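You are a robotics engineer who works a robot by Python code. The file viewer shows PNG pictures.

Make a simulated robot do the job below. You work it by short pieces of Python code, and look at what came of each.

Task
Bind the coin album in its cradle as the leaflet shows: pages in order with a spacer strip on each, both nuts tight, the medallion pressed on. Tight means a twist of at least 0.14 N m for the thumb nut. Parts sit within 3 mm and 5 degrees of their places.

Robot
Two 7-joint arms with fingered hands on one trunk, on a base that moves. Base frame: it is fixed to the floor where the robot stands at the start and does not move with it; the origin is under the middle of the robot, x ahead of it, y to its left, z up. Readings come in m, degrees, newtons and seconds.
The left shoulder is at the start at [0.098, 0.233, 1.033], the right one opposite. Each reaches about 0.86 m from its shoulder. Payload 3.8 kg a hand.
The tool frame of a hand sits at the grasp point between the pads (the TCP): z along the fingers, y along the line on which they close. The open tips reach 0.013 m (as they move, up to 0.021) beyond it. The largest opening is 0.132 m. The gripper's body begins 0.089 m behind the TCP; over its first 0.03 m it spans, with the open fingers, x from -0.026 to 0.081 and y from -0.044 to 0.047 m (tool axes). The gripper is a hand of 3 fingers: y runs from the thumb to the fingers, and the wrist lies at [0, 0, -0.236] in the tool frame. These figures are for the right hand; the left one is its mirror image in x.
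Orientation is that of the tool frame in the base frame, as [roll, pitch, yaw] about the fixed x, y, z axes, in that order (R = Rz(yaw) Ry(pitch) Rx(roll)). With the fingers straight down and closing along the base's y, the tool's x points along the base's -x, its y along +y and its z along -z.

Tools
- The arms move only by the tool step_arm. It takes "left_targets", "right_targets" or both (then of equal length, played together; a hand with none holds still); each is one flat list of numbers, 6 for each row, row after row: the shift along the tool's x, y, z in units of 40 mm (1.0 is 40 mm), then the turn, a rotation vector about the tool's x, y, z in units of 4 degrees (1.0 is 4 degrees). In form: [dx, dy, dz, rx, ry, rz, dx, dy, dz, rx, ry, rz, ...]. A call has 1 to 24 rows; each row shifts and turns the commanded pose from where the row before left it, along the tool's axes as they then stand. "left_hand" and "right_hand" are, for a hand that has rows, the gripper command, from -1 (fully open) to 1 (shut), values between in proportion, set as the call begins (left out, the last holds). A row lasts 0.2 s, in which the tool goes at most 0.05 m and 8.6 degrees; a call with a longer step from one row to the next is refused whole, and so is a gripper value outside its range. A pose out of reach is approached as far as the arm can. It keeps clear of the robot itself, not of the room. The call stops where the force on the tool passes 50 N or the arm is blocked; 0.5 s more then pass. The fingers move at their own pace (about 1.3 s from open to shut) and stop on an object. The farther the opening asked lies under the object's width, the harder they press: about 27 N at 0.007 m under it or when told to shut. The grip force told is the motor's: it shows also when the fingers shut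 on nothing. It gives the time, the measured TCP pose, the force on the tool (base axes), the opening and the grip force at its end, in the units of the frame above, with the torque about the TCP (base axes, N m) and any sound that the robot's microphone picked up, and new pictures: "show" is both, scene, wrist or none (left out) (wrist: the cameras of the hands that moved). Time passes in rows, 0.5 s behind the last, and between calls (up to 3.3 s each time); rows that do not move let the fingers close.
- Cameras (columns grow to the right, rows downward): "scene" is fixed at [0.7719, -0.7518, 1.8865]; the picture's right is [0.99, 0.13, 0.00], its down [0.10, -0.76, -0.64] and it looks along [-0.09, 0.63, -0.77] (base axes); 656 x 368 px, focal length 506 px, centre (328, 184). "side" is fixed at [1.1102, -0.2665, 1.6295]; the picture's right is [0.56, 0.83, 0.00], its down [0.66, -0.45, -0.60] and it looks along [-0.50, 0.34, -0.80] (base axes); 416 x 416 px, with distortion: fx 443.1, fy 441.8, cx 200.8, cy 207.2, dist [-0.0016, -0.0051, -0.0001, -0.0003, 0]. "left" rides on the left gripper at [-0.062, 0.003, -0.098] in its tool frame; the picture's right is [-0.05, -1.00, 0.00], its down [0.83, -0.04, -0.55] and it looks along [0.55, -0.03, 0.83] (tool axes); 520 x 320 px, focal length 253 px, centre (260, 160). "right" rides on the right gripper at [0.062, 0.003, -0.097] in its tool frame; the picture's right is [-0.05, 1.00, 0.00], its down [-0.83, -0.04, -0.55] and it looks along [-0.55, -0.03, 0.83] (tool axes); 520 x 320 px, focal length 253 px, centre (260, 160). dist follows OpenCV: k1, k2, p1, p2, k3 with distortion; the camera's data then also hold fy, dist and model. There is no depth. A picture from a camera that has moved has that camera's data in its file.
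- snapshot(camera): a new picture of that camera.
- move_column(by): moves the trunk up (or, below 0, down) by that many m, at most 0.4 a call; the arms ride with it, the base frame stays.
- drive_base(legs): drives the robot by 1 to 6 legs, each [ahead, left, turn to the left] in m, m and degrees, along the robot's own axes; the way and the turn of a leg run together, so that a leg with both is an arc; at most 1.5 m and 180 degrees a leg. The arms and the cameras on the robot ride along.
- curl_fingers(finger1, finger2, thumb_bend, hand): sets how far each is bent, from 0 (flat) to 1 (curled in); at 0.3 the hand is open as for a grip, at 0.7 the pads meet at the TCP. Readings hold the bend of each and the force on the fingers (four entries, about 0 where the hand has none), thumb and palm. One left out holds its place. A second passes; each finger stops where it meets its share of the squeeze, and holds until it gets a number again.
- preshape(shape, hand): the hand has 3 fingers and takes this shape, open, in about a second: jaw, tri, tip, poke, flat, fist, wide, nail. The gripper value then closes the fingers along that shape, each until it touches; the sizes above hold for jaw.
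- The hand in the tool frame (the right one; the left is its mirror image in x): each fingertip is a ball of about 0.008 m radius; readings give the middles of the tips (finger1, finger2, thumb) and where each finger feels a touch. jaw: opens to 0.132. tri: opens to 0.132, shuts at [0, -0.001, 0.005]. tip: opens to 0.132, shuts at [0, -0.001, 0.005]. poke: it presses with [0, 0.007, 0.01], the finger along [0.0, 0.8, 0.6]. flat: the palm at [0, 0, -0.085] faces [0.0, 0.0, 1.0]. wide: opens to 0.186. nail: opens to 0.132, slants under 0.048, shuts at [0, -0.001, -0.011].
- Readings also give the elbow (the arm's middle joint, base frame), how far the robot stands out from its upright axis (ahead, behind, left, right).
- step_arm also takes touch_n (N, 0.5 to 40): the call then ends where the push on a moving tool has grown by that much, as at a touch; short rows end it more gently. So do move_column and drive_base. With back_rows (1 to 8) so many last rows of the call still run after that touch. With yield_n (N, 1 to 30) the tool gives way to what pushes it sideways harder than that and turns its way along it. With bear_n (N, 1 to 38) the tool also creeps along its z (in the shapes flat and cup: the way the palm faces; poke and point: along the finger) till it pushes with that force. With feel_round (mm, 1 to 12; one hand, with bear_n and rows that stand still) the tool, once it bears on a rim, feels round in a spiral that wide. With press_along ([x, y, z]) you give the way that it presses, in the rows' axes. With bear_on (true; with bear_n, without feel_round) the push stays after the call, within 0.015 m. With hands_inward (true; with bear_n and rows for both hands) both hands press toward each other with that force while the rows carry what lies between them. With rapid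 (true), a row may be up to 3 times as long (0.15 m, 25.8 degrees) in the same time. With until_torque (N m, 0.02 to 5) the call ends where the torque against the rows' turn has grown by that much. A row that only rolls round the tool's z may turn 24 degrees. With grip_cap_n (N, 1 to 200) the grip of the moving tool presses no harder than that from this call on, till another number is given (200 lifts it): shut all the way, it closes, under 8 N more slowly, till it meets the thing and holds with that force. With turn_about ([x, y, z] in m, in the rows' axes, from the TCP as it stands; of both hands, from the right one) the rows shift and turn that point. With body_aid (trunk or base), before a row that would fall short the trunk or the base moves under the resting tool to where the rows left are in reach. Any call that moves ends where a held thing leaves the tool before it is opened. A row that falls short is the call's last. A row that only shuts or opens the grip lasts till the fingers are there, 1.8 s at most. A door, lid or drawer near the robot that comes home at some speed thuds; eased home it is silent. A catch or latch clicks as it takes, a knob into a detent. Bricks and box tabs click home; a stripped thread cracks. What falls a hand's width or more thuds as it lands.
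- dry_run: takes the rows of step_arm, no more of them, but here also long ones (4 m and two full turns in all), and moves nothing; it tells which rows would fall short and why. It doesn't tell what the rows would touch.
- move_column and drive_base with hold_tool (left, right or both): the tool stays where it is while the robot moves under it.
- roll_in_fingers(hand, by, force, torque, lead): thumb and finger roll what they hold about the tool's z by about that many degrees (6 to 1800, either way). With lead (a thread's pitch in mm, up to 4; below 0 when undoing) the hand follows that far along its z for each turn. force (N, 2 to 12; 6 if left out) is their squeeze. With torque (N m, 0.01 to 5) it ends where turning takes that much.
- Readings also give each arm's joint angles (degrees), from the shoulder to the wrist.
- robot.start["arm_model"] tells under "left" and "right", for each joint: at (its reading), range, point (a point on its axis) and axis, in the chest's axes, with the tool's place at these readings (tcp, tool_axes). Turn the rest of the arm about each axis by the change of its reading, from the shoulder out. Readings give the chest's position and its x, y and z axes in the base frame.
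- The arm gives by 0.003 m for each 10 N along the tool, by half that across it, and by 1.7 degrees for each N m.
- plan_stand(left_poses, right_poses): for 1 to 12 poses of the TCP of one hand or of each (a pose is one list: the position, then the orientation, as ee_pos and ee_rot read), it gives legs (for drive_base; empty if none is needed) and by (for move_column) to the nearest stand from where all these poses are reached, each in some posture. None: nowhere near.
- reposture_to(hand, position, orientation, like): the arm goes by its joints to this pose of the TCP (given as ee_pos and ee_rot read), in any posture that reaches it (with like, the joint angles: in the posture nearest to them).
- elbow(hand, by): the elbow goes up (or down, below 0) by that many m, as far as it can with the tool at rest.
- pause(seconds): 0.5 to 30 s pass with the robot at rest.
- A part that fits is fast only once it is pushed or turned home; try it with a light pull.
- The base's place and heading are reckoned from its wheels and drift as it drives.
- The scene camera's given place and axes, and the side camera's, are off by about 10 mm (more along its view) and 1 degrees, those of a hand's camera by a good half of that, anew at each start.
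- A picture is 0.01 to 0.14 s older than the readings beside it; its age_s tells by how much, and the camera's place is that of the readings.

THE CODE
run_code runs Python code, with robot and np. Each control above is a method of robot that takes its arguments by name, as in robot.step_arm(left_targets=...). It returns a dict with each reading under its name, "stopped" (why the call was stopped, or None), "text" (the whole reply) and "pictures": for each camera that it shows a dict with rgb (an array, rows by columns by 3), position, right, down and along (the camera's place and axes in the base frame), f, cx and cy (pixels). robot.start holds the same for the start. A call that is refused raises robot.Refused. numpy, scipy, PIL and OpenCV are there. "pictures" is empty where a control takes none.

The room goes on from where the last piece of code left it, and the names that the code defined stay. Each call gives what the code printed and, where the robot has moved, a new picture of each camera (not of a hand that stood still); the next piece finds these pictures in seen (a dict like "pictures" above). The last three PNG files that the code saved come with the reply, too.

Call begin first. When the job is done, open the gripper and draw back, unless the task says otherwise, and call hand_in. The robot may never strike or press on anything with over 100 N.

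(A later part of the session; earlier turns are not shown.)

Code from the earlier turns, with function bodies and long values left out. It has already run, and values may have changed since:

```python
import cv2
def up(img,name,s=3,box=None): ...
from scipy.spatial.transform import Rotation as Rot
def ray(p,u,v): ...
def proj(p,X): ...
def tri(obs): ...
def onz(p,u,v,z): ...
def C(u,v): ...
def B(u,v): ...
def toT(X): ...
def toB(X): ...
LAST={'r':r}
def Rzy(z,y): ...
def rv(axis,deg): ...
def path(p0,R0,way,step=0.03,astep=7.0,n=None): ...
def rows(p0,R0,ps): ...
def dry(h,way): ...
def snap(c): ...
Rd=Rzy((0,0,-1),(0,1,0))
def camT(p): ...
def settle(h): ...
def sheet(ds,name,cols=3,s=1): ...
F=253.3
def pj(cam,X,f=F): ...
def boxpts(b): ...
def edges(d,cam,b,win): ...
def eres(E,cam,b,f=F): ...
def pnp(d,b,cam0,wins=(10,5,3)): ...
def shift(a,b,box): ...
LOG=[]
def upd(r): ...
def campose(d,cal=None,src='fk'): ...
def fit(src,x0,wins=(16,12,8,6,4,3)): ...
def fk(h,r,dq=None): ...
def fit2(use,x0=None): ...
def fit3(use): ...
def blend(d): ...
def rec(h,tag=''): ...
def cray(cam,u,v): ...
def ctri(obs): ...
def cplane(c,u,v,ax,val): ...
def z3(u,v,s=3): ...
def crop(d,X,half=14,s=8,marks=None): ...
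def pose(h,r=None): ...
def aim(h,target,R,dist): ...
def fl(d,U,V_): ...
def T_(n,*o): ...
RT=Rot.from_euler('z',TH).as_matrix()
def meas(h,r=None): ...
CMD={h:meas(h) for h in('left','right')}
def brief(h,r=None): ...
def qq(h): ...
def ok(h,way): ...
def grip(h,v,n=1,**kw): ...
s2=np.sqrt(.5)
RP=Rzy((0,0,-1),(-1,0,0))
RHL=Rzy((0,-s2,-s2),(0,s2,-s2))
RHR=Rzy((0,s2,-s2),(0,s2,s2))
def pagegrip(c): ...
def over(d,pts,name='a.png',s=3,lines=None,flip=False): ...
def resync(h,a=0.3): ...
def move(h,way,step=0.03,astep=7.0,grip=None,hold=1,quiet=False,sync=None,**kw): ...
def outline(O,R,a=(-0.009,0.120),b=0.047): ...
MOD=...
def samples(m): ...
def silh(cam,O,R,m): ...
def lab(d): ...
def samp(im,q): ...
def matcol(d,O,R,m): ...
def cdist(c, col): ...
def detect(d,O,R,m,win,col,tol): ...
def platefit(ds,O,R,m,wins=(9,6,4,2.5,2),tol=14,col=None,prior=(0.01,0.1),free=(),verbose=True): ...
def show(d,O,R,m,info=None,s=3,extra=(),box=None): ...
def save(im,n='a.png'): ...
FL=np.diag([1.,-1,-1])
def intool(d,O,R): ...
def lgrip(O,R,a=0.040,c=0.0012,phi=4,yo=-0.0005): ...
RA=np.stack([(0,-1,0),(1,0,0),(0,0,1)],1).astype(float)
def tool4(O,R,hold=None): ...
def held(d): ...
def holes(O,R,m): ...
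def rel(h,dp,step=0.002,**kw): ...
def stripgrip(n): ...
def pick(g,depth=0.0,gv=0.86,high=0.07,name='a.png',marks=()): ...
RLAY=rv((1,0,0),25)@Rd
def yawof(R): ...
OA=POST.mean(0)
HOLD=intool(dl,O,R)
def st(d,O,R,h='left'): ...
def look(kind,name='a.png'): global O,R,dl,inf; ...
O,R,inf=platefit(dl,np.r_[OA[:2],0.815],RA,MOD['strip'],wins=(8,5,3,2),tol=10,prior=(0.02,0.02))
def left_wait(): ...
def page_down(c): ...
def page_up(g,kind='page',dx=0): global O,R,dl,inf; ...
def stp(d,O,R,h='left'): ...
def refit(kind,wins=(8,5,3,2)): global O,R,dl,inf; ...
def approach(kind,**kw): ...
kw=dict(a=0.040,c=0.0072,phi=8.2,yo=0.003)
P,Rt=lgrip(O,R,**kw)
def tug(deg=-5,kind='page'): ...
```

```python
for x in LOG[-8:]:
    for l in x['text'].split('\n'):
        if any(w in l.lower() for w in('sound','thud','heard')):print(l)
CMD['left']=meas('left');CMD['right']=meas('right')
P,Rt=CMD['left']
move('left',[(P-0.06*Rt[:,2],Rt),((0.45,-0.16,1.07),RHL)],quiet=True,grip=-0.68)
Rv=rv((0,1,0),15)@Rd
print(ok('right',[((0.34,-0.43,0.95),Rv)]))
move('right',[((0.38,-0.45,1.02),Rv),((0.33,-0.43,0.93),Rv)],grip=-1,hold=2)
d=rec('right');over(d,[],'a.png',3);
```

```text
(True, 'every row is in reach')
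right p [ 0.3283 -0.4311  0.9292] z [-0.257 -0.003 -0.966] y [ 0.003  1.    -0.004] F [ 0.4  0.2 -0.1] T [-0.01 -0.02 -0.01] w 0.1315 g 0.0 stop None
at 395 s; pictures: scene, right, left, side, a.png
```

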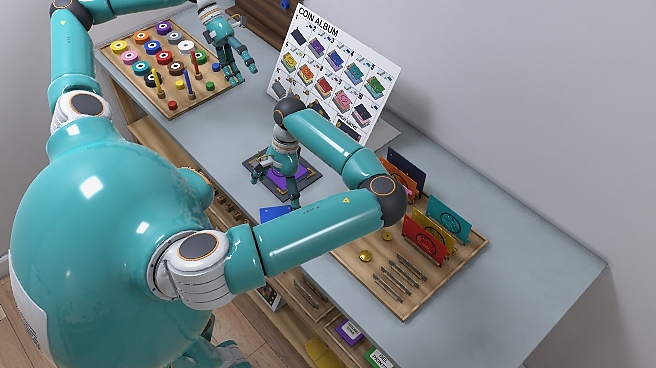

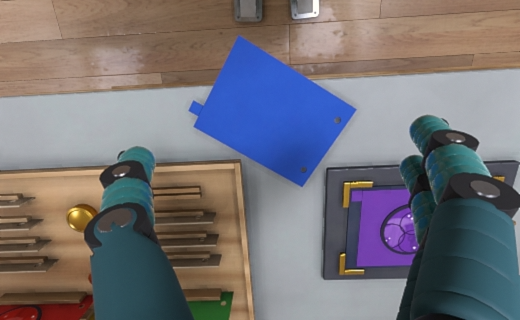

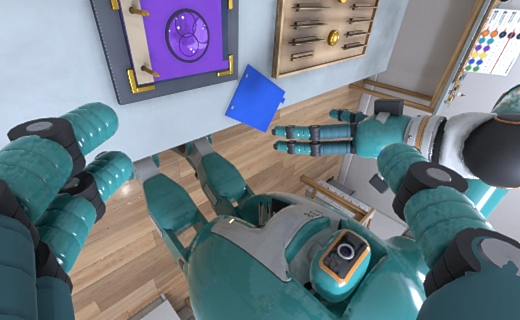

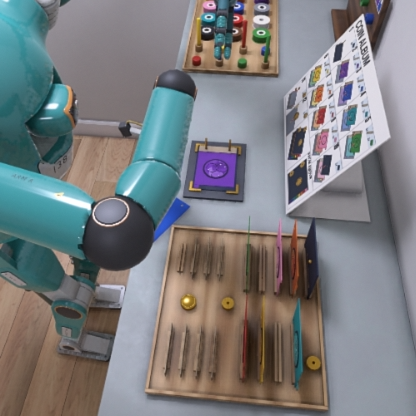

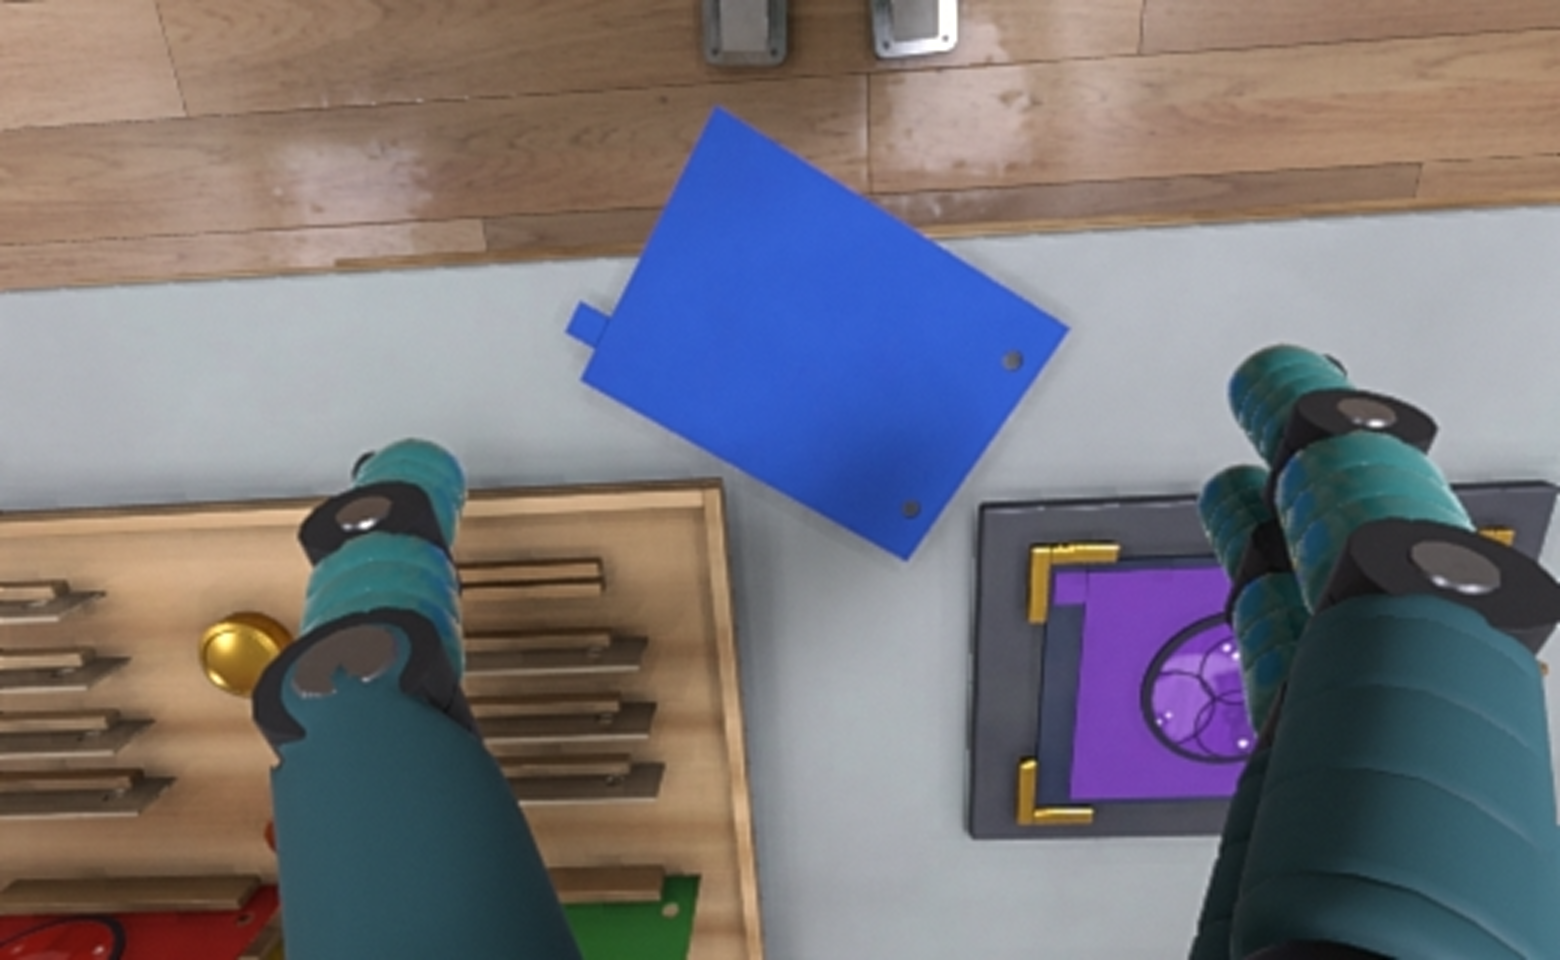

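```python
c=[cplane(d,*z3(*uv),2,0.804) for uv in[(1013,360),(911,509),(717,107),(582,379),(640,257),(935,240)]];print(np.array(c))
e2=c[0]-c[1];e2/=np.linalg.norm(e2);n=np.array([0,0,-1.]);Rb=np.stack([np.cross(e2,n),e2,n],1);Ob=(c[0]+c[1])/2
Ob,Rb,inf=platefit(d,Ob,Rb,MOD['page']);print(Ob,Rb)
for yd in (0,8,16):
  for sg in (1,-1):
    z=-Rb[:,0]*np.cos(np.radians(yd))-Rb[:,1]*np.sin(np.radians(yd));z[2]=0
    Rg=Rzy(z,(0,0,-sg));Pg=Ob+Rb@[0.1195-0.002,0.029,0]
    print(yd,sg,Pg,Rg[:,2],ok('right',[((0.25,-0.6,0.95),Rzy(z+[0,0,-0.8],Rg[:,1]+z*0.01)),(Pg-0.05*Rg[:,2]+[0,0,0.05],Rg),(Pg-0.04*Rg[:,2],Rg),(Pg,Rg)])[1][:260])
qq('right')
```

```text
[[ 0.3319 -0.3687  0.804 ]
 [ 0.3817 -0.4016  0.804 ]
 [ 0.2521 -0.4582  0.804 ]
 [ 0.3308 -0.5098  0.804 ]
 [ 0.2932 -0.486   0.804 ]
 [ 0.2934 -0.3939  0.804 ]]
fit med 0.1 inliers [60, 55, 20, 20] of 157 dO [-0.2 -0.1  1.5] dR [0.5 1.5 0.2] {}
[ 0.357  -0.385   0.8025] [[-0.5533 -0.8329 -0.0074]
 [-0.8326  0.5533 -0.0257]
 [ 0.0255 -0.0081 -0.9996]]
0 1 [ 0.2678 -0.4668  0.8053] [0.5535 0.8328 0.    ] right hand would fall short: row 1, 2, 3, 4 (row 1: joint 4, 6 at its end (1 is at the shoulder); short by 0.12 m and 101.0 degrees; another posture of the arm reaches the last pose; with body_aid the robot looks for a place from which the rows are in reach)
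0 -1 [ 0.2678 -0.4668  0.8053] [0.5535 0.8328 0.    ] right hand would fall short: row 1, 2, 3, 4 (row 1: joint 4 at its end (1 is at the shoulder); short by 0.107 m and 37.0 degrees; another posture of the arm reaches the last pose; with body_aid the robot looks for a place from which the rows are in reach)
8 1 [ 0.2678 -0.4668  0.8053] [0.6641 0.7477 0.    ] right hand would fall short: row 1, 2, 3, 4 (row 1: joint 4, 6 at its end (1 is at the shoulder); short by 0.119 m and 94.0 degrees; another posture of the arm reaches the last pose; with body_aid the robot looks for a place from which the rows are in reach)
8 -1 [ 0.2678 -0.4668  0.8053] [0.6641 0.7477 0.    ] right hand would fall short: row 1, 2, 3, 4 (row 1: joint 4 at its end (1 is at the shoulder); short by 0.111 m and 41.0 degrees; another posture of the arm reaches the last pose; with body_aid the robot looks for a place from which the rows are in reach)
16 1 [ 0.2678 -0.4668  0.8053] [0.7617 0.648  0.    ] right hand would fall short: row 1, 2, 3, 4 (row 1: joint 4 at its end (1 is at the shoulder); short by 0.117 m and 89.0 degrees; another posture of the arm reaches the last pose; with body_aid the robot looks for a place from which the rows are in reach)
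16 -1 [ 0.2678 -0.4668  0.8053] [0.7617 0.648  0.    ] right hand would fall short: row 1, 2, 3, 4 (row 1: joint 4 at its end (1 is at the shoulder); short by 0.115 m and 46.0 degrees; another posture of the arm reaches the last pose; with body_aid the robot looks for a place from which the rows are in reach)
    q [100.7, 43.8, -74.5, 112.4, 106.0, -87.7, -0.7] elbow [ 0.36  -0.725  1.174]
at 395 s; pictures: scene, side
```

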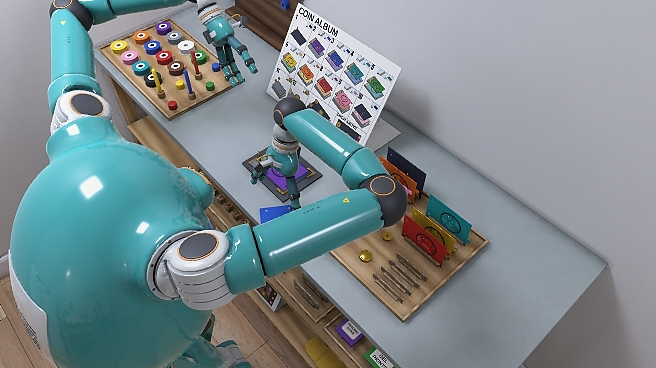

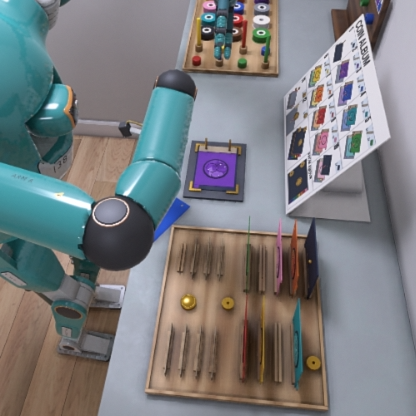

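```python
def wr(W,R):return (np.array(W,float)+0.236*R[:,2],R)
z=-Rb[:,0].copy();z[2]=0;z/=np.linalg.norm(z)
Rg=Rzy(z,(0,0,1));Pg=Ob+Rb@[0.1195-0.002,0.029,0]
R1=Rzy((0.2,0.6,-0.75),(0,1,1));R2=Rzy((0.35,0.9,-0.2),(0,0,1))
way=[wr((0.36,-0.66,1.12),R1),wr((0.25,-0.75,0.94),R2),(Pg-0.06*z+[0,0,0.05],Rg),(Pg-0.05*z,Rg),(Pg,Rg)]
for w in way:print(w[0])
print(ok('right',way))
print(robot.plan_stand(right_poses=[list(toB(Pg))+list(Rot.from_matrix(RT@Rg).as_euler('xyz',degrees=True))])['text'])
```

```text
[ 0.4081 -0.5157  0.9396]
[ 0.3338 -0.5346  0.8921]
[ 0.2346 -0.5168  0.8553]
[ 0.2401 -0.5084  0.8053]
[ 0.2678 -0.4668  0.8053]
(True, 'every row is in reach')
legs: []
by: 0.0
at 395 s; pictures: scene, side
```

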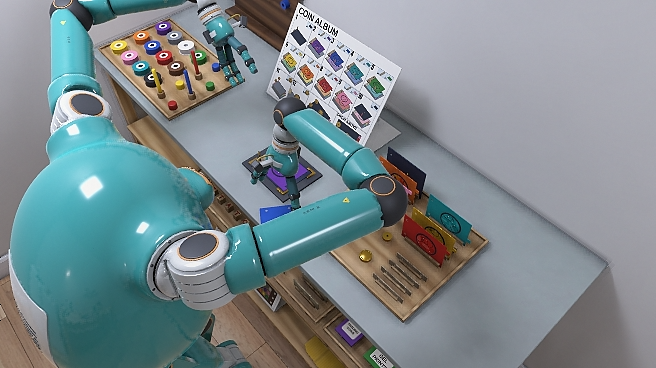

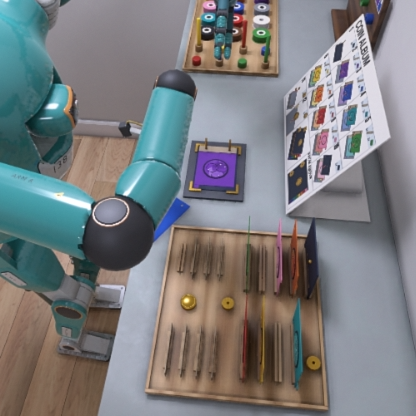

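```python
grip('right',0.68,5)
move('right',way[:4],step=0.02,astep=5);qq('right')
move('right',[(Pg-0.03*z,Rg)],step=0.008,sync=0.7)
d=rec('right');save(show(d,Ob,Rb,MOD['page'],s=2))
```

```text
right p [ 0.241  -0.5075  0.8056] z [ 0.552  0.834 -0.   ] y [ 0.001 -0.001  1.   ] F [ 0.1  0.5 -0.8] T [-0.    0.02 -0.03] w 0.0207 g 0.0 stop None
    q [-21.6, 36.1, -18.0, 120.5, 136.3, -35.4, -122.9] elbow [-0.138 -0.815  0.926]
right p [ 0.25   -0.4903  0.8055] z [ 0.552  0.834 -0.001] y [ 0.003 -0.001  1.   ] F [ 0.5 -0.8 -0.4] T [-0.    0.04 -0.01] w 0.0207 g 0.1 stop None
at 406 s; pictures: scene, right, side, a.png
```

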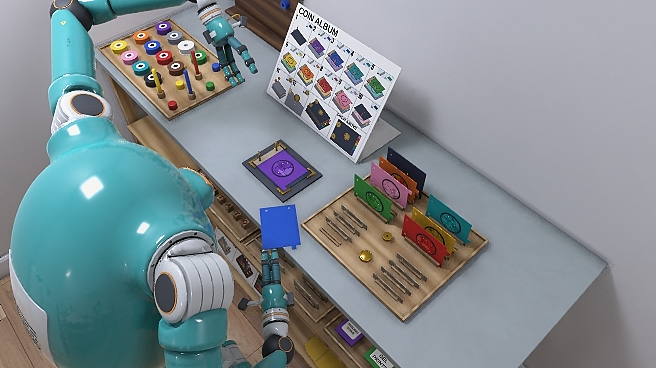

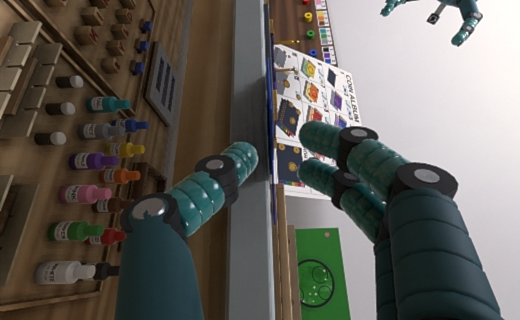

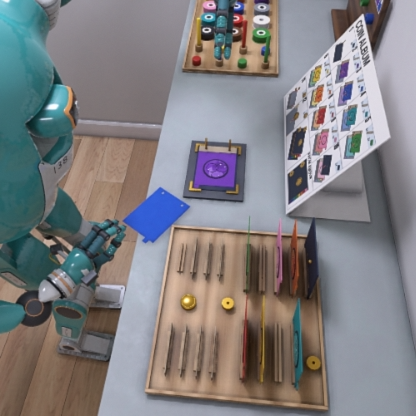

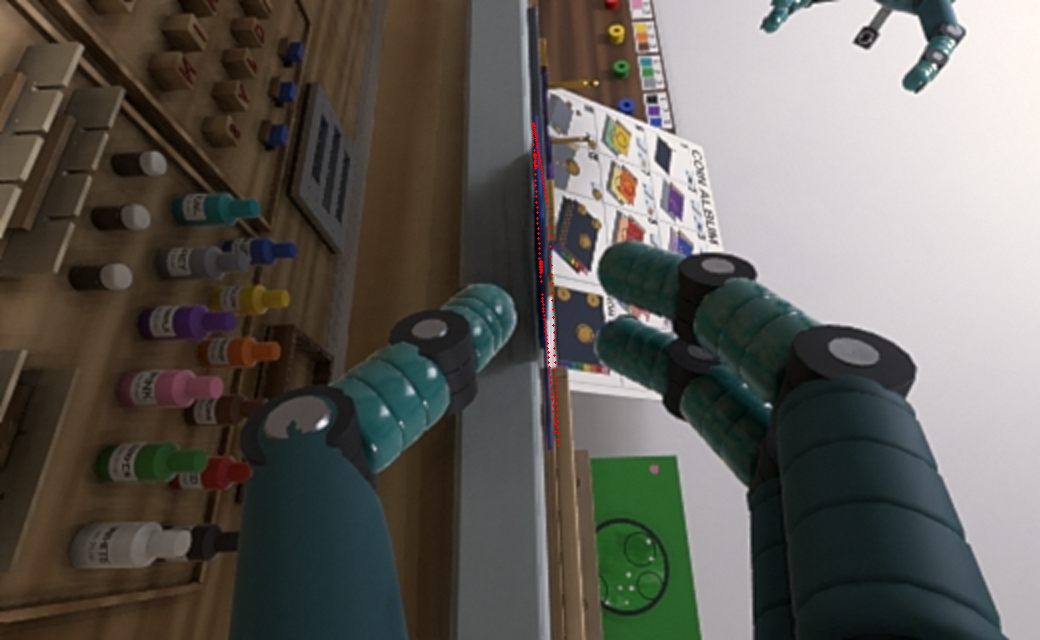

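```python
move('right',[(Pg-0.02*z-[0,0,0.002],Rg),(Pg-[0,0,0.002],Rg)],step=0.004,touch_n=3)
d=rec('right');print(d['r']['right_finger forces']);im1=d['rgb']
if not LAST['r']['stopped']:
    r=grip('right',1.0,4,grip_cap_n=22);brief('right');print(r['right_fingertips'],r.get('right_touch'),r['right_finger forces'])
sheet([im1],'a.png',1,1)
```

```text
right p [ 0.2681 -0.4677  0.8019] z [ 0.552  0.834 -0.   ] y [ 0.003 -0.002  1.   ] F [0.7 0.1 0.1] T [ 0.01 -0.    0.01] w 0.0207 g 0.0 stop None
[0.0, 0.0, 0.1, 0.0, 0.0, 0.1]
right p [ 0.2679 -0.4677  0.8021] z [ 0.552  0.834 -0.   ] y [ 0.002 -0.001  1.   ] F [-0.   0.4  0. ] T [0.02 0.   0.01] w 0.0001 g 22.0 stop None
[[0.0117, 0.0059, 0.0039], [-0.0122, 0.0059, 0.0049], [0.0002, -0.006, 0.0037]] [[0.0108, 0.0005, 0.0043], [-0.0119, 0.001, 0.0049], [0.0009, -0.0004, 0.0026]] [10.1, 10.1, 0.0, 0.0, 19.8, 0.1]
at 410 s; pictures: scene, right, side, a.png
```

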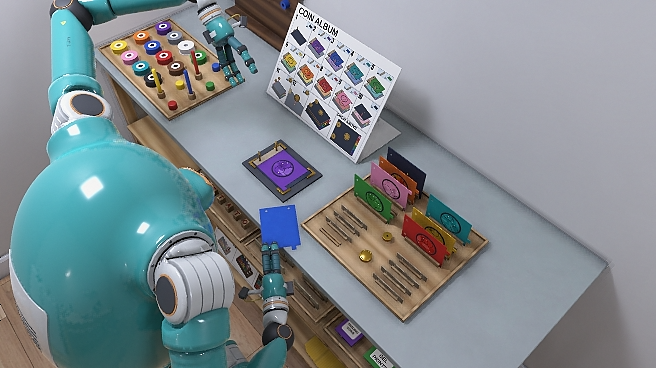

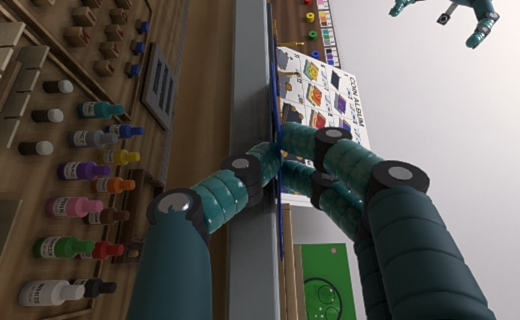

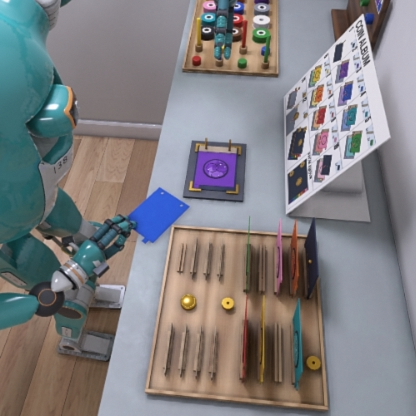

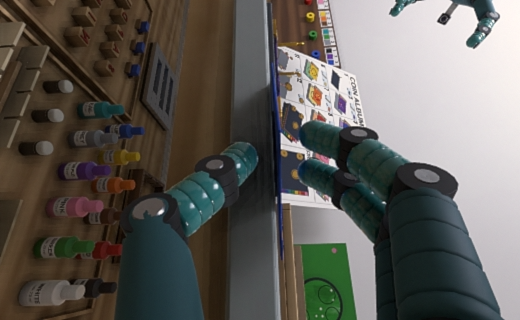

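```python
rel('right',(0,0,40),step=0.005,touch_n=6)
d=rec('right')
RPB=np.stack([(0,-s2,s2),(1,0,0),(0,s2,s2)],1).astype(float);OPB=np.array([0.43,-0.33,0.96])
HRB=OPB+RPB@[0.1175,0.029,0]
wayB=[(Pg+[0,0,0.10],Rg),((0.345,-0.52,0.95),R2),((0.42,-0.48,1.02),Rzy((0.1,0.8,-0.55),(0,1,1))),(HRB,RHR),(HRB,RHR@rv((0,0,1),90)),(HRB,RHR@rv((0,0,1),179.9))]
print(ok('right',wayB))
```

```text
right p [ 0.2677 -0.4666  0.8427] z [ 0.551  0.834 -0.001] y [ 0.003 -0.     1.   ] F [-0.1 -0.1 -0.6] T [0.02 0.01 0.03] w 0.0001 g 22.7 stop None
(True, 'every row is in reach')
at 412 s; pictures: scene, right, side
```

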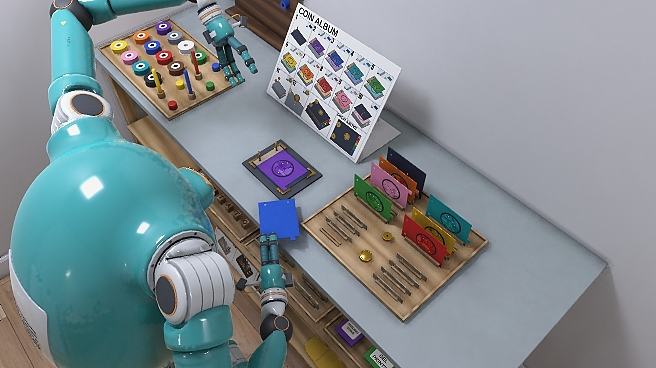

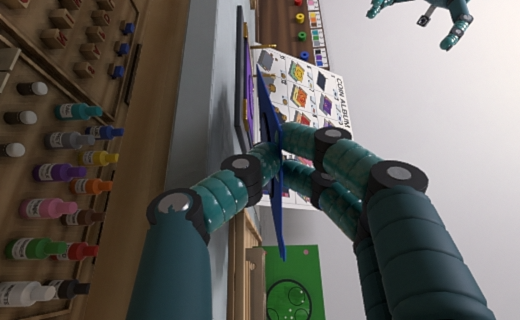

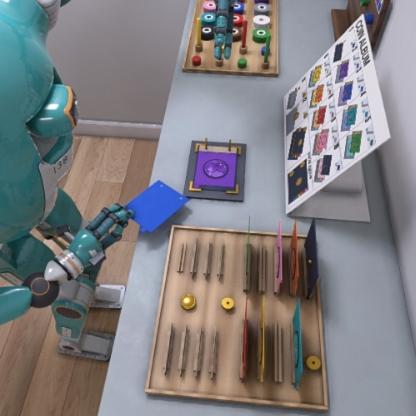

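```python
move('right',wayB,step=0.015,astep=5);qq('right')
RLB=RPB@FL
Pst=OPB+RPB@[0.04,0,0.06]
print(ok('left',[(Pst+[0,0.04,0.04],RLB),(Pst,RLB)]))
move('left',[((0.45,-0.2,1.07),rv((1,0,0),-45)@rv((0,0,1),45)@Rd),(Pst+[0,0.04,0.04],RLB),(Pst,RLB)]);qq('left')
Pr,Rr=meas('right');R0=np.stack([-Rr[:,2],Rr[:,0],-Rr[:,1]],1)@rv((0,1,0),-6);O0=Pr-R0@[0.1175,0.029,0]
dl=rec('left');O,R,inf=platefit(dl,O0,R0,MOD['page'],wins=(14,10,6,4,2.5,2))
save(show(dl,O,R,inf['m'],s=2))
```

```text
right p [ 0.459  -0.414   1.0425] z [-0.004  0.706 -0.708] y [ 0.006 -0.708 -0.706] F [-1.   0.4 -0.6] T [ 0.01 -0.01 -0.01] w 0.0001 g 22.3 stop None
    q [115.1, 68.4, -90.5, 107.8, 135.5, -43.0, 135.1] elbow [ 0.293 -0.825  1.255]
(True, 'every row is in reach')
left p [ 0.4287 -0.3132  1.03  ] z [-0.003 -0.707 -0.707] y [-1.     0.001  0.002] F [ 1.2  0.3 -0.4] T [-0.   -0.01 -0.03] w 0.1108 g 0.1 stop None
    q [96.6, 79.7, -72.1, 116.3, -52.2, 49.7, 47.4] elbow [0.251 0.092 1.209]
fit med 0.15 inliers [60, 45, 20, 20] of 146 dO [ 3.8  1.7 24.5] dR [-0.1 12.7 -1.2] {}
at 430 s; pictures: scene, right, left, side, a.png
```

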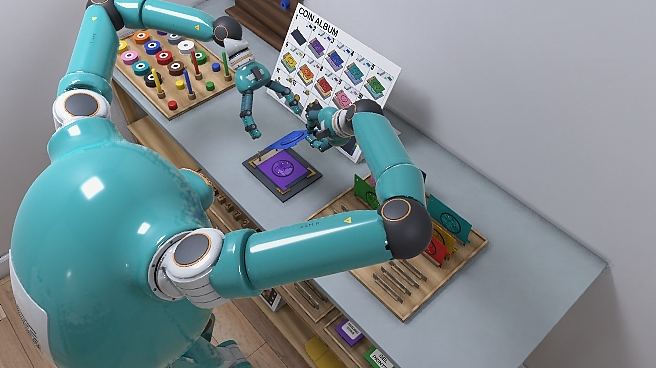

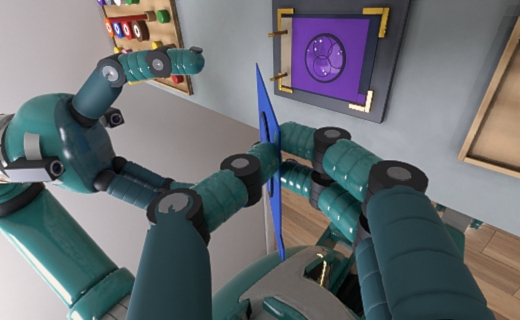

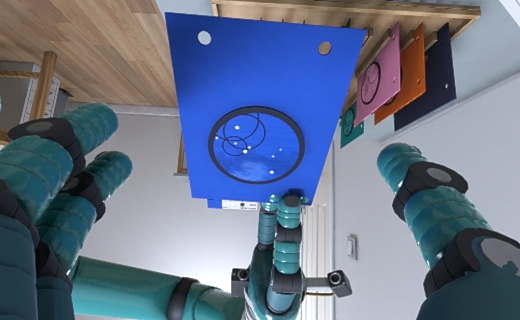

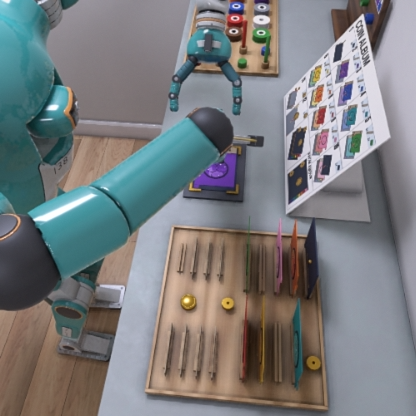

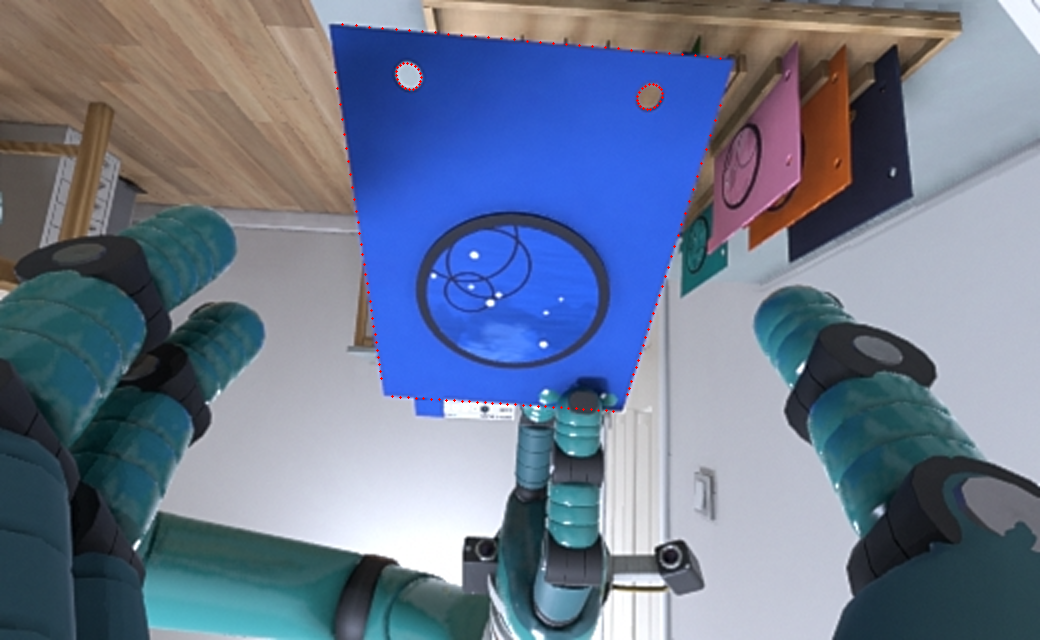

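```python
def take(kind='page',a=0.043,gv=-0.28,cap=6,phi=10,c=-0.0058):
    global HOLD
    approach(kind,a=a,c=c,phi=phi,yo=-0.001)
    grip('left',gv,4,grip_cap_n=cap);refit(kind);o1=intool(dl,O,R)
    upd(robot.pause(seconds=1.2));refit(kind);o2=intool(dl,O,R);r=LAST['r'];t=r.get('left_touch') or [None]*3
    good=all(x is not None for x in t) and -0.005<t[0][2]<0.0045 and -0.005<t[1][2]<0.0045 and -0.022<t[2][2]<-0.008 and r['left_finger forces'][4]>4 and min(r['left_finger forces'][:2])>1.5 and np.linalg.norm(o1[0]-o2[0])<0.0006 and not r['stopped']
    print('GOOD' if good else 'NOT GOOD');HOLD=o2
    return good
def letgo(kind='page'):
    global HOLD
    for gv in(0.87,0.76):
        grip('right',gv,3);upd(robot.pause(seconds=0.8));refit(kind);o=intool(dl,O,R)
        da=np.degrees(Rot.from_matrix(o[1]@HOLD[1].T).magnitude())
        if da>2.0 or np.linalg.norm(o[0]-HOLD[0])>0.002 or LAST['r']['left_finger forces'][4]<3.5:
            grip('right',1.0,3);print('SLIP, right shut again',da);return False
        HOLD=o
    Pr,Rr=CMD['right'];move('right',[(Pr-0.05*Rr[:,2],Rr)],step=0.008,hold=0,quiet=True)
    return True
if take():print(letgo())
```

```text
t 431.2 in tool [-43.9  -3.2  14.8] [ 9.8  0.3 -0. ] w 0.1108 ff [0.0, 0.0, 0.1, 0.1, 0.0, 0.1] touch None
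t 432.5 in tool [-43.1  -2.6  -5.8] [10.1  0.   0.2] w 0.1108 ff [0.0, 0.1, 0.0, 0.1, 0.0, 0.0] touch None
t 434.1 in tool [-43.1  -1.2  -8.5] [10.1 -1.4 -0.4] w 0.0865 ff [3.1, 3.4, 0.0, 0.0, 7.0, 0.0] touch [[-0.0119, 0.0469, 0.0017], [0.0107, 0.0452, 0.001], [0.0004, -0.0495, -0.0163]]
t 435.3 in tool [-43.1  -1.3  -8.5] [10.1 -1.4 -0.4] w 0.0863 ff [3.1, 3.4, 0.0, 0.0, 7.0, 0.0] touch [[-0.0119, 0.0462, 0.0006], [0.0115, 0.0451, 0.001], [0.0003, -0.0486, -0.0152]]
GOOD
t 437.5 in tool [-43.1  -1.3  -8.5] [10.4 -0.9 -0.3] w 0.0863 ff [3.2, 3.3, 0.0, 0.0, 6.6, 0.0] touch [[-0.0116, 0.0448, 0.0006], [0.0111, 0.0453, 0.0014], [-0.0001, -0.0494, -0.0165]]
t 439.3 in tool [-43.1  -1.3  -8.5] [10.4 -0.9 -0.3] w 0.0863 ff [3.2, 3.2, 0.0, 0.1, 6.6, 0.0] touch [[-0.0122, 0.0452, 0.0009], [0.0112, 0.0452, 0.0006], [0.0001, -0.0489, -0.0166]]
True
at 441 s; pictures: scene, right, left, side
```

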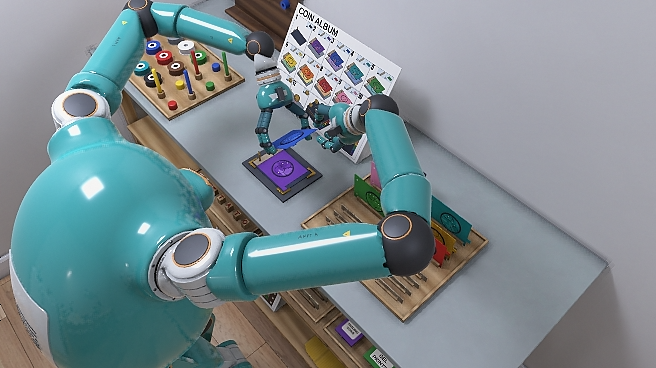

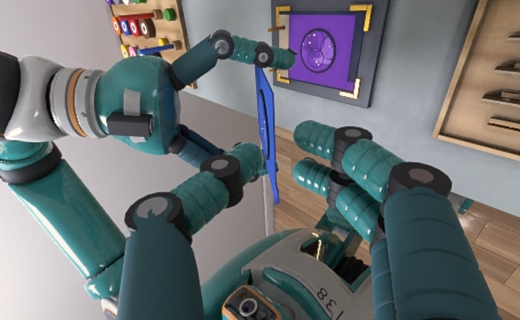

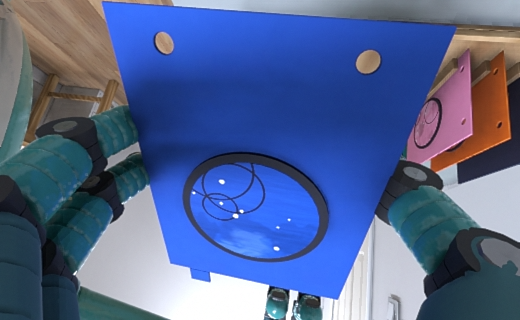

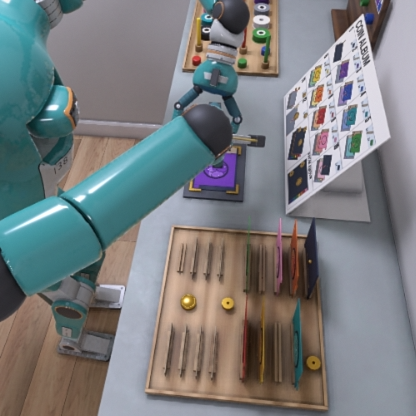

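```python
move('right',[((0.45,-0.56,1.10),RHR@rv((0,0,1),179)),((0.44,-0.60,1.08),RHR@rv((0,0,1),90)),((0.42,-0.64,1.05),rv((1,0,0),15)@Rd)],quiet=True)
ZT=0.8508
def rect(d,c,half=0.0045,s=36000,circ=0.00155):
    n=int(2*half*s);g=(np.arange(n)-n/2+.5)/s
    X=np.stack(np.broadcast_arrays(c[0]+g[None,:],c[1]-g[:,None],c[2]),-1);q=pj(d['cam'],X).astype(np.float32)
    im=cv2.remap(d['rgb'],q[...,0],q[...,1],cv2.INTER_CUBIC);im=(255*(im/255.)**0.65).astype(np.uint8)
    cv2.circle(im,(n//2,n//2),int(circ*s),(0,255,255),1);cv2.drawMarker(im,(n//2,n//2),(0,255,255),cv2.MARKER_CROSS,9,1)
    return im
def look(kind,name='a.png'):
    global dl,O,R,inf
    dl=rec('left');O,R,inf=platefit(dl,*held(dl),MOD[kind],verbose=False,wins=(8,6,4,2.5,2),tol=10 if kind=='strip' else 14,prior=(0.01,0.02 if kind=='strip' else 0.1));st(dl,O,R);print('  n',inf['n'],round(inf['med'],2),'part-posts mm',((O-OA)*1000).round(1),'rot',np.degrees(Rot.from_matrix(R@RA.T).as_rotvec()).round(1))
    H=holes(O,R,MOD[kind]);ims=[rect(dl,np.r_[H[i][:2],ZT]) for i in(0,1)]
    if name:sheet(ims,name,2)
    return ims
def page_hover(kind='page',pitch=-3,off=(0,0)):
    global HOLD
    Rp=rv((1,0,0),pitch)@RA;Oh=OA+[off[0]/1000,off[1]/1000,0]
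    move('left',[tool4(Oh+[0,0,0.06],Rp),tool4(Oh+[0,0,0.015],Rp)],step=0.012,astep=4,quiet=True)
    look(kind,None);HOLD=intool(dl,O,R)
    move('left',[tool4(Oh+[0,0,0.004],Rp)],step=0.004,quiet=True,sync=0)
    return look(kind)
page_hover();
```

```text
in tool [-43.1  -1.3  -8.5] rot vs hold [ 0.  -0.1  0. ] w 0.0863 ff [3.0, 3.3, 0.0, 0.1, 6.7, 0.0]
  n [51, 53, 20, 20] 0.1 part-posts mm [-1.6  0.8 14.9] rot [-2.9  0.1  0.1]
in tool [-43.1  -1.2  -8.5] rot vs hold [ 0.  0. -0.] w 0.0863 ff [3.0, 3.3, 0.0, 0.0, 6.6, 0.1]
  n [51, 53, 19, 20] 0.09 part-posts mm [ 1.6 -2.   4.5] rot [-3.  -0.1  0.1]
at 453 s; pictures: scene, right, left, side, a.png
```

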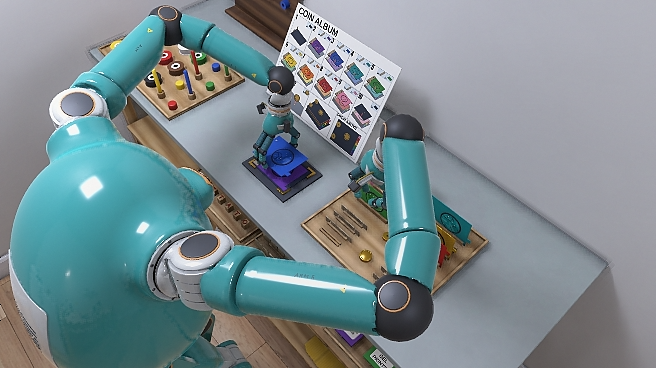

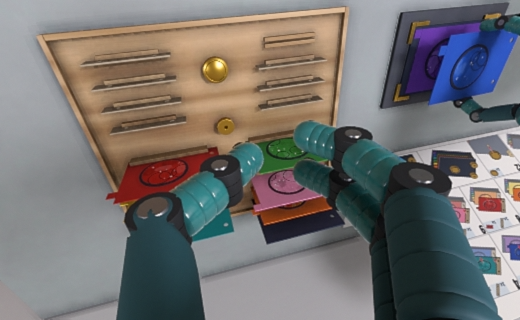

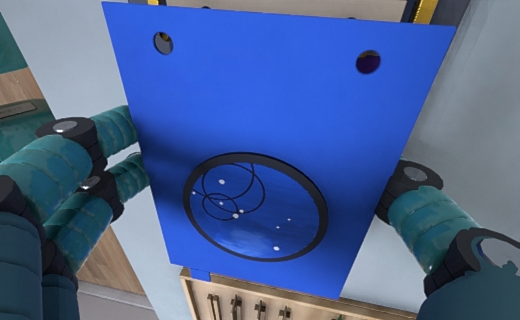

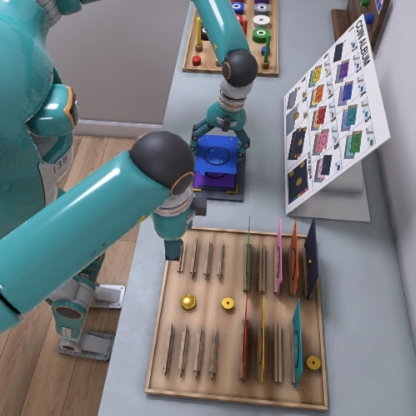

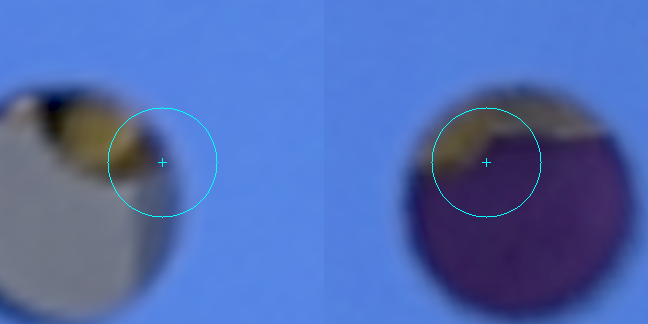

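```python
rel('left',(-1.4,1.3,-1.5),quiet=True);look('page');
```

```text
in tool [-43.1  -1.2  -8.5] rot vs hold [0.1 0.  0. ] w 0.0863 ff [3.1, 3.3, 0.1, 0.1, 6.6, 0.0]
  n [51, 53, 20, 20] 0.07 part-posts mm [-0.3 -0.3  3.8] rot [-3.  -0.1  0.1]
at 453 s; pictures: scene, side, a.png
```

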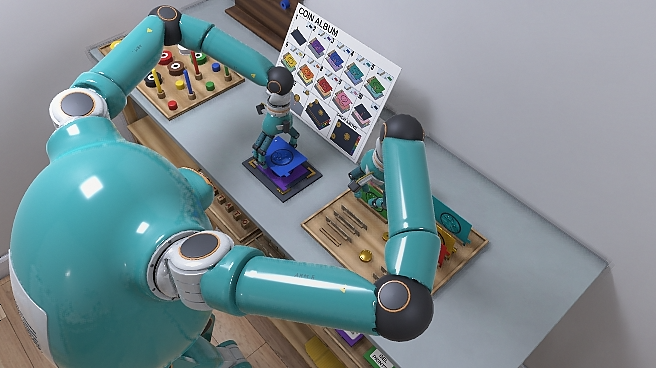

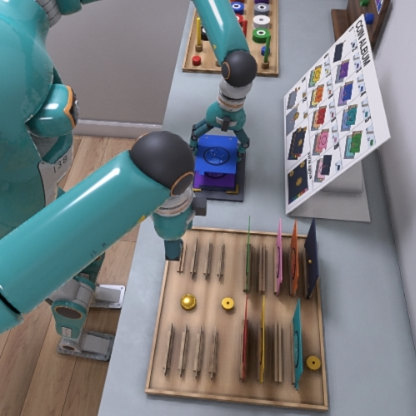

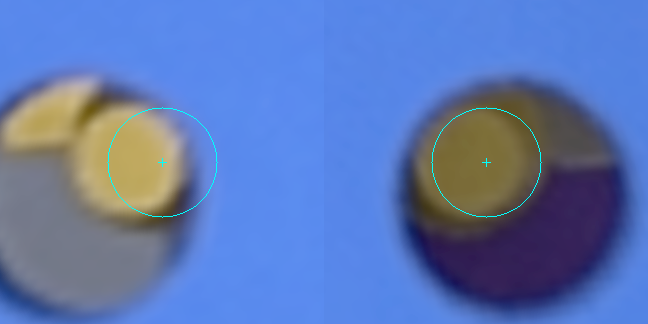

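```python
rel('left',(-0.5,0.1,-1.2),quiet=True,hold=0);rel('left',(0,0,-4),step=0.0012,quiet=True);look('page');
```

```text
in tool [-43.1  -1.2  -8.7] rot vs hold [ 0.1 -0.1 -0. ] w 0.0863 ff [3.2, 3.3, 0.0, 0.0, 6.6, 0.0]
  n [47, 53, 17, 20] 0.12 part-posts mm [-1.1 -0.1 -2.3] rot [-2.8 -0.1  0. ]
at 455 s; pictures: scene, left, side, a.png
```

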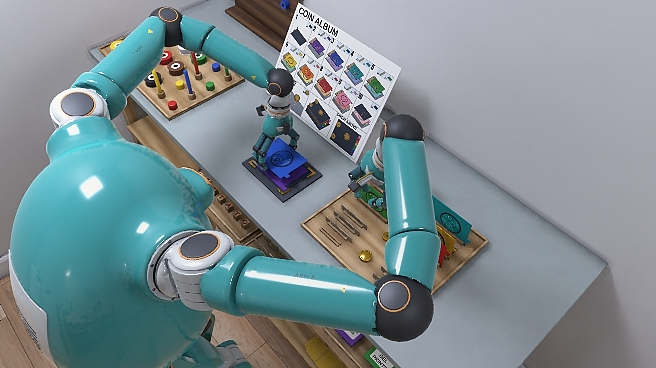

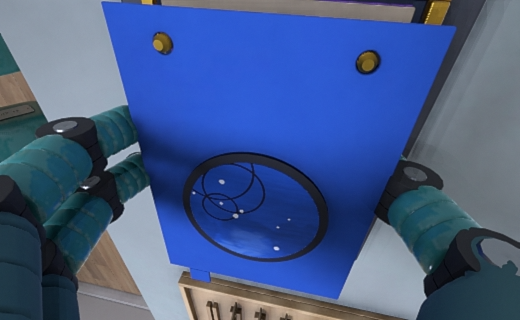

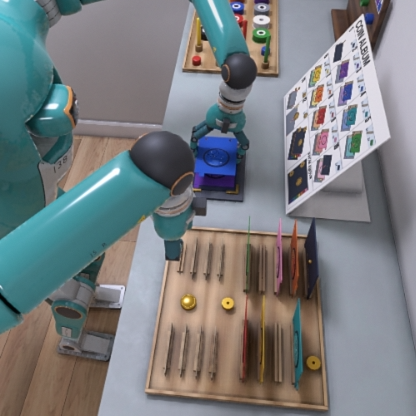

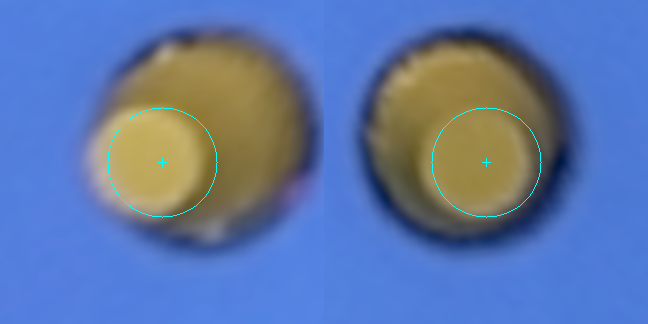

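```python
def page_release(dz,ztop,kind='page'):
    global dl,O,R,inf
    rel('left',(0,0,-dz),step=0.002,touch_n=2.5,quiet=True);look(kind,None)
    if (O-OA)[2]>-0.004:print('NOT DEEP ENOUGH');return False
    grip('left',-0.72,5);brief('left')
    P,Rt=CMD['left'];move('left',[(P+[0,0.012,0.05],Rt)],step=0.01,quiet=True)
    dl=rec('left');O,R,inf=platefit(dl,np.r_[OA[:2],ztop],RA,MOD[kind]);print('lies at',O,np.degrees(Rot.from_matrix(R@RA.T).as_rotvec()).round(1));return True
page_release(6,0.817)
```

```text
in tool [-43.1  -1.1  -9. ] rot vs hold [-0.  -0.5 -0.2] w 0.0863 ff [3.1, 3.4, 0.0, 0.0, 6.7, 0.0]
  n [51, 53, 11, 14] 0.12 part-posts mm [-0.2  0.4 -7.2] rot [-2.4 -0.   0.2]
left p [ 0.4495 -0.2671  0.8381] z [-0.181 -0.067 -0.981] y [-0.983  0.014  0.181] F [ 0.  -0.4  0.4] T [-0.02  0.02  0.  ] w 0.1122 g 0.1 stop None
fit med 0.18 inliers [57, 52, 15, 16] of 149 dO [ 0.1 -0.8  0. ] dR [-0.   0.7 -0.9] {}
lies at [ 0.4521 -0.2238  0.817 ] [ 0.7  0.  -0.9]
at 460 s; pictures: scene, left, side
```

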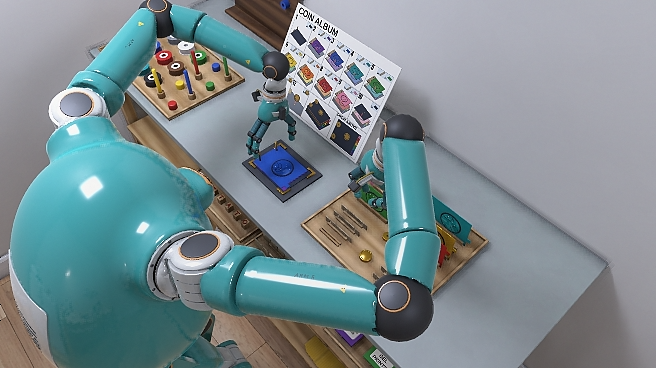

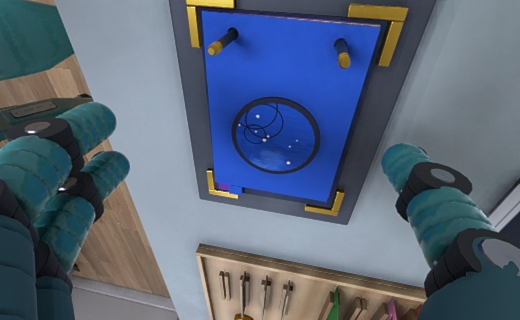

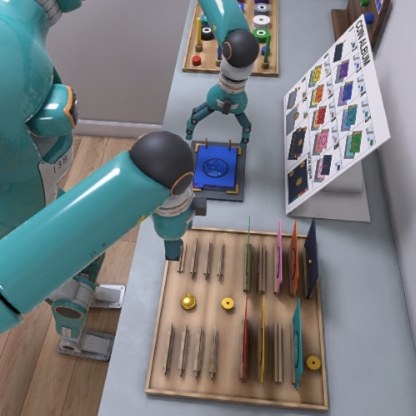

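```python
PLAY=np.array([0.45,-0.075,0.8200])
def left_park():
    P,Rt=CMD['left']
    move('left',[(np.r_[P[0],P[1]+0.02,max(P[2],0.96)],Rt),((0.42,0.07,1.06),Rzy((0.1,0,-1),(0,1,0)))],quiet=True)
    if LAST['r']['left_shape']!='nail':upd(robot.preshape(shape='nail',hand='left'))
    if abs(LAST['r']['left_width']-0.030)>0.004:grip('left',0.54,5)
def strip_fetch(n):
    g=stripgrip(n)+[-0.0003,0,0.0006]
    move('right',[((g[0]+0.01,g[1],1.0),RP)],quiet=True,grip=0.86)
    pick(g,name=None)
    if LAST['r']['stopped']:return False
    r=grip('right',1.0,3,grip_cap_n=15);brief('right');print(r['right_fingertips'],r['right_finger forces'])
    if r['right_fingertips'][0][1]-r['right_fingertips'][2][1]<0.009:print('EMPTY');return False
    if rel('right',(0,0,25),step=0.005,touch_n=6,quiet=True)['stopped']:return False
    way=[((g[0],g[1],0.94),RP),((0.42,-0.48,0.96),RP),((0.42,-0.30,0.96),rv((1,0,0),20)@Rd),(PLAY+[0,0,0.10],RLAY),(PLAY+[0,0,0.02],RLAY)]
    if move('right',way,step=0.025,quiet=True)['stopped']:return False
    move('right',[(PLAY+[0,0,0.008],RLAY)],step=0.006,quiet=True,sync=0.6)
    move('right',[(PLAY,RLAY)],step=0.002,touch_n=2)
    grip('right',0.85,3);P,Rt=CMD['right']
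    move('right',[(P+[0,-0.008,0.006],Rt),(P+[0,-0.012,0.03],Rt)],step=0.003,quiet=True,hold=0)
    move('right',[(P+[0,-0.03,0.11],Rt),((0.42,-0.55,1.02),rv((1,0,0),15)@Rd)],quiet=True)
    return True
def find_strip(d):
    L_=lab(d);m=((L_[...,2]>7)&(L_[...,1]>-2)&(L_[...,1]<10)&(L_[...,0]>25)).astype(np.uint8)
    nn,lb,stt,_=cv2.connectedComponentsWithStats(m);best=None
    for i in range(1,nn):
        if stt[i,4]<500:continue
        v,u=np.nonzero(lb==i);x=np.stack([(u-259.5)/F,(v-159.5)/F,np.ones(len(u))],1)@d['cam'][1].T
        X=d['cam'][0]+x*((0.801-d['cam'][0][2])/x[:,2])[:,None]
        (cx,cy),(w,h),an=cv2.minAreaRect((X[:,:2]*1000).astype(np.float32))
        if w<h:w,h,an=h,w,an+90
        if 16<h<25 and 85<w<103:best=(np.array([cx/1000,cy/1000,0.801]),rv((0,0,1),(an+90)%180-90)@RA)
    return best
def strip_find():
    global dl,O,R,inf
    move('left',[((0.46,-0.06,0.95),Rd),((0.475,-0.075,0.86),Rd)],quiet=True)
    dl=rec('left');b=find_strip(dl)
    if b is None:print('NOT FOUND');return False
    O,R,inf=platefit(dl,*b,MOD['strip'],wins=(5,3,2),tol=10,prior=(0.005,0.01));print(O,yawof(R));return True
left_park()
if strip_fetch('L1'):strip_find()
```

```text
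right p [ 0.4295 -0.5466  0.8271] z [-0.001 -0.    -1.   ] y [-1.     0.001  0.001] F [ 0.2 -0.5 -0.4] T [0.02 0.   0.  ] w 0.0096 g 0.0 stop None
[[0.0121, 0.0118, 0.0052], [-0.012, 0.0118, 0.0057], [-0.0003, -0.0143, 0.0037]] [0.0, 0.0, 0.0, 0.0, 0.0, 0.1]
right p [ 0.4284 -0.5465  0.8267] z [-0.003 -0.001 -1.   ] y [-1.     0.     0.003] F [-2.   0.1  0.4] T [0.03 0.06 0.03] w 0.0009 g 15.1 stop None
[[0.0125, 0.0077, 0.0056], [-0.0123, 0.0091, 0.0047], [0.0001, -0.0062, 0.003]] [6.7, 7.0, 0.0, 0.1, 10.8, 0.0]
right p [ 0.4506 -0.0745  0.8203] z [-0.001  0.425 -0.905] y [-0.003  0.905  0.425] F [-0.7  0.2 -0.1] T [ 0.01 -0.03  0.02] w 0.0006 g 14.5 stop None
NOT FOUND
at 498 s; pictures: scene, right, left, side
```

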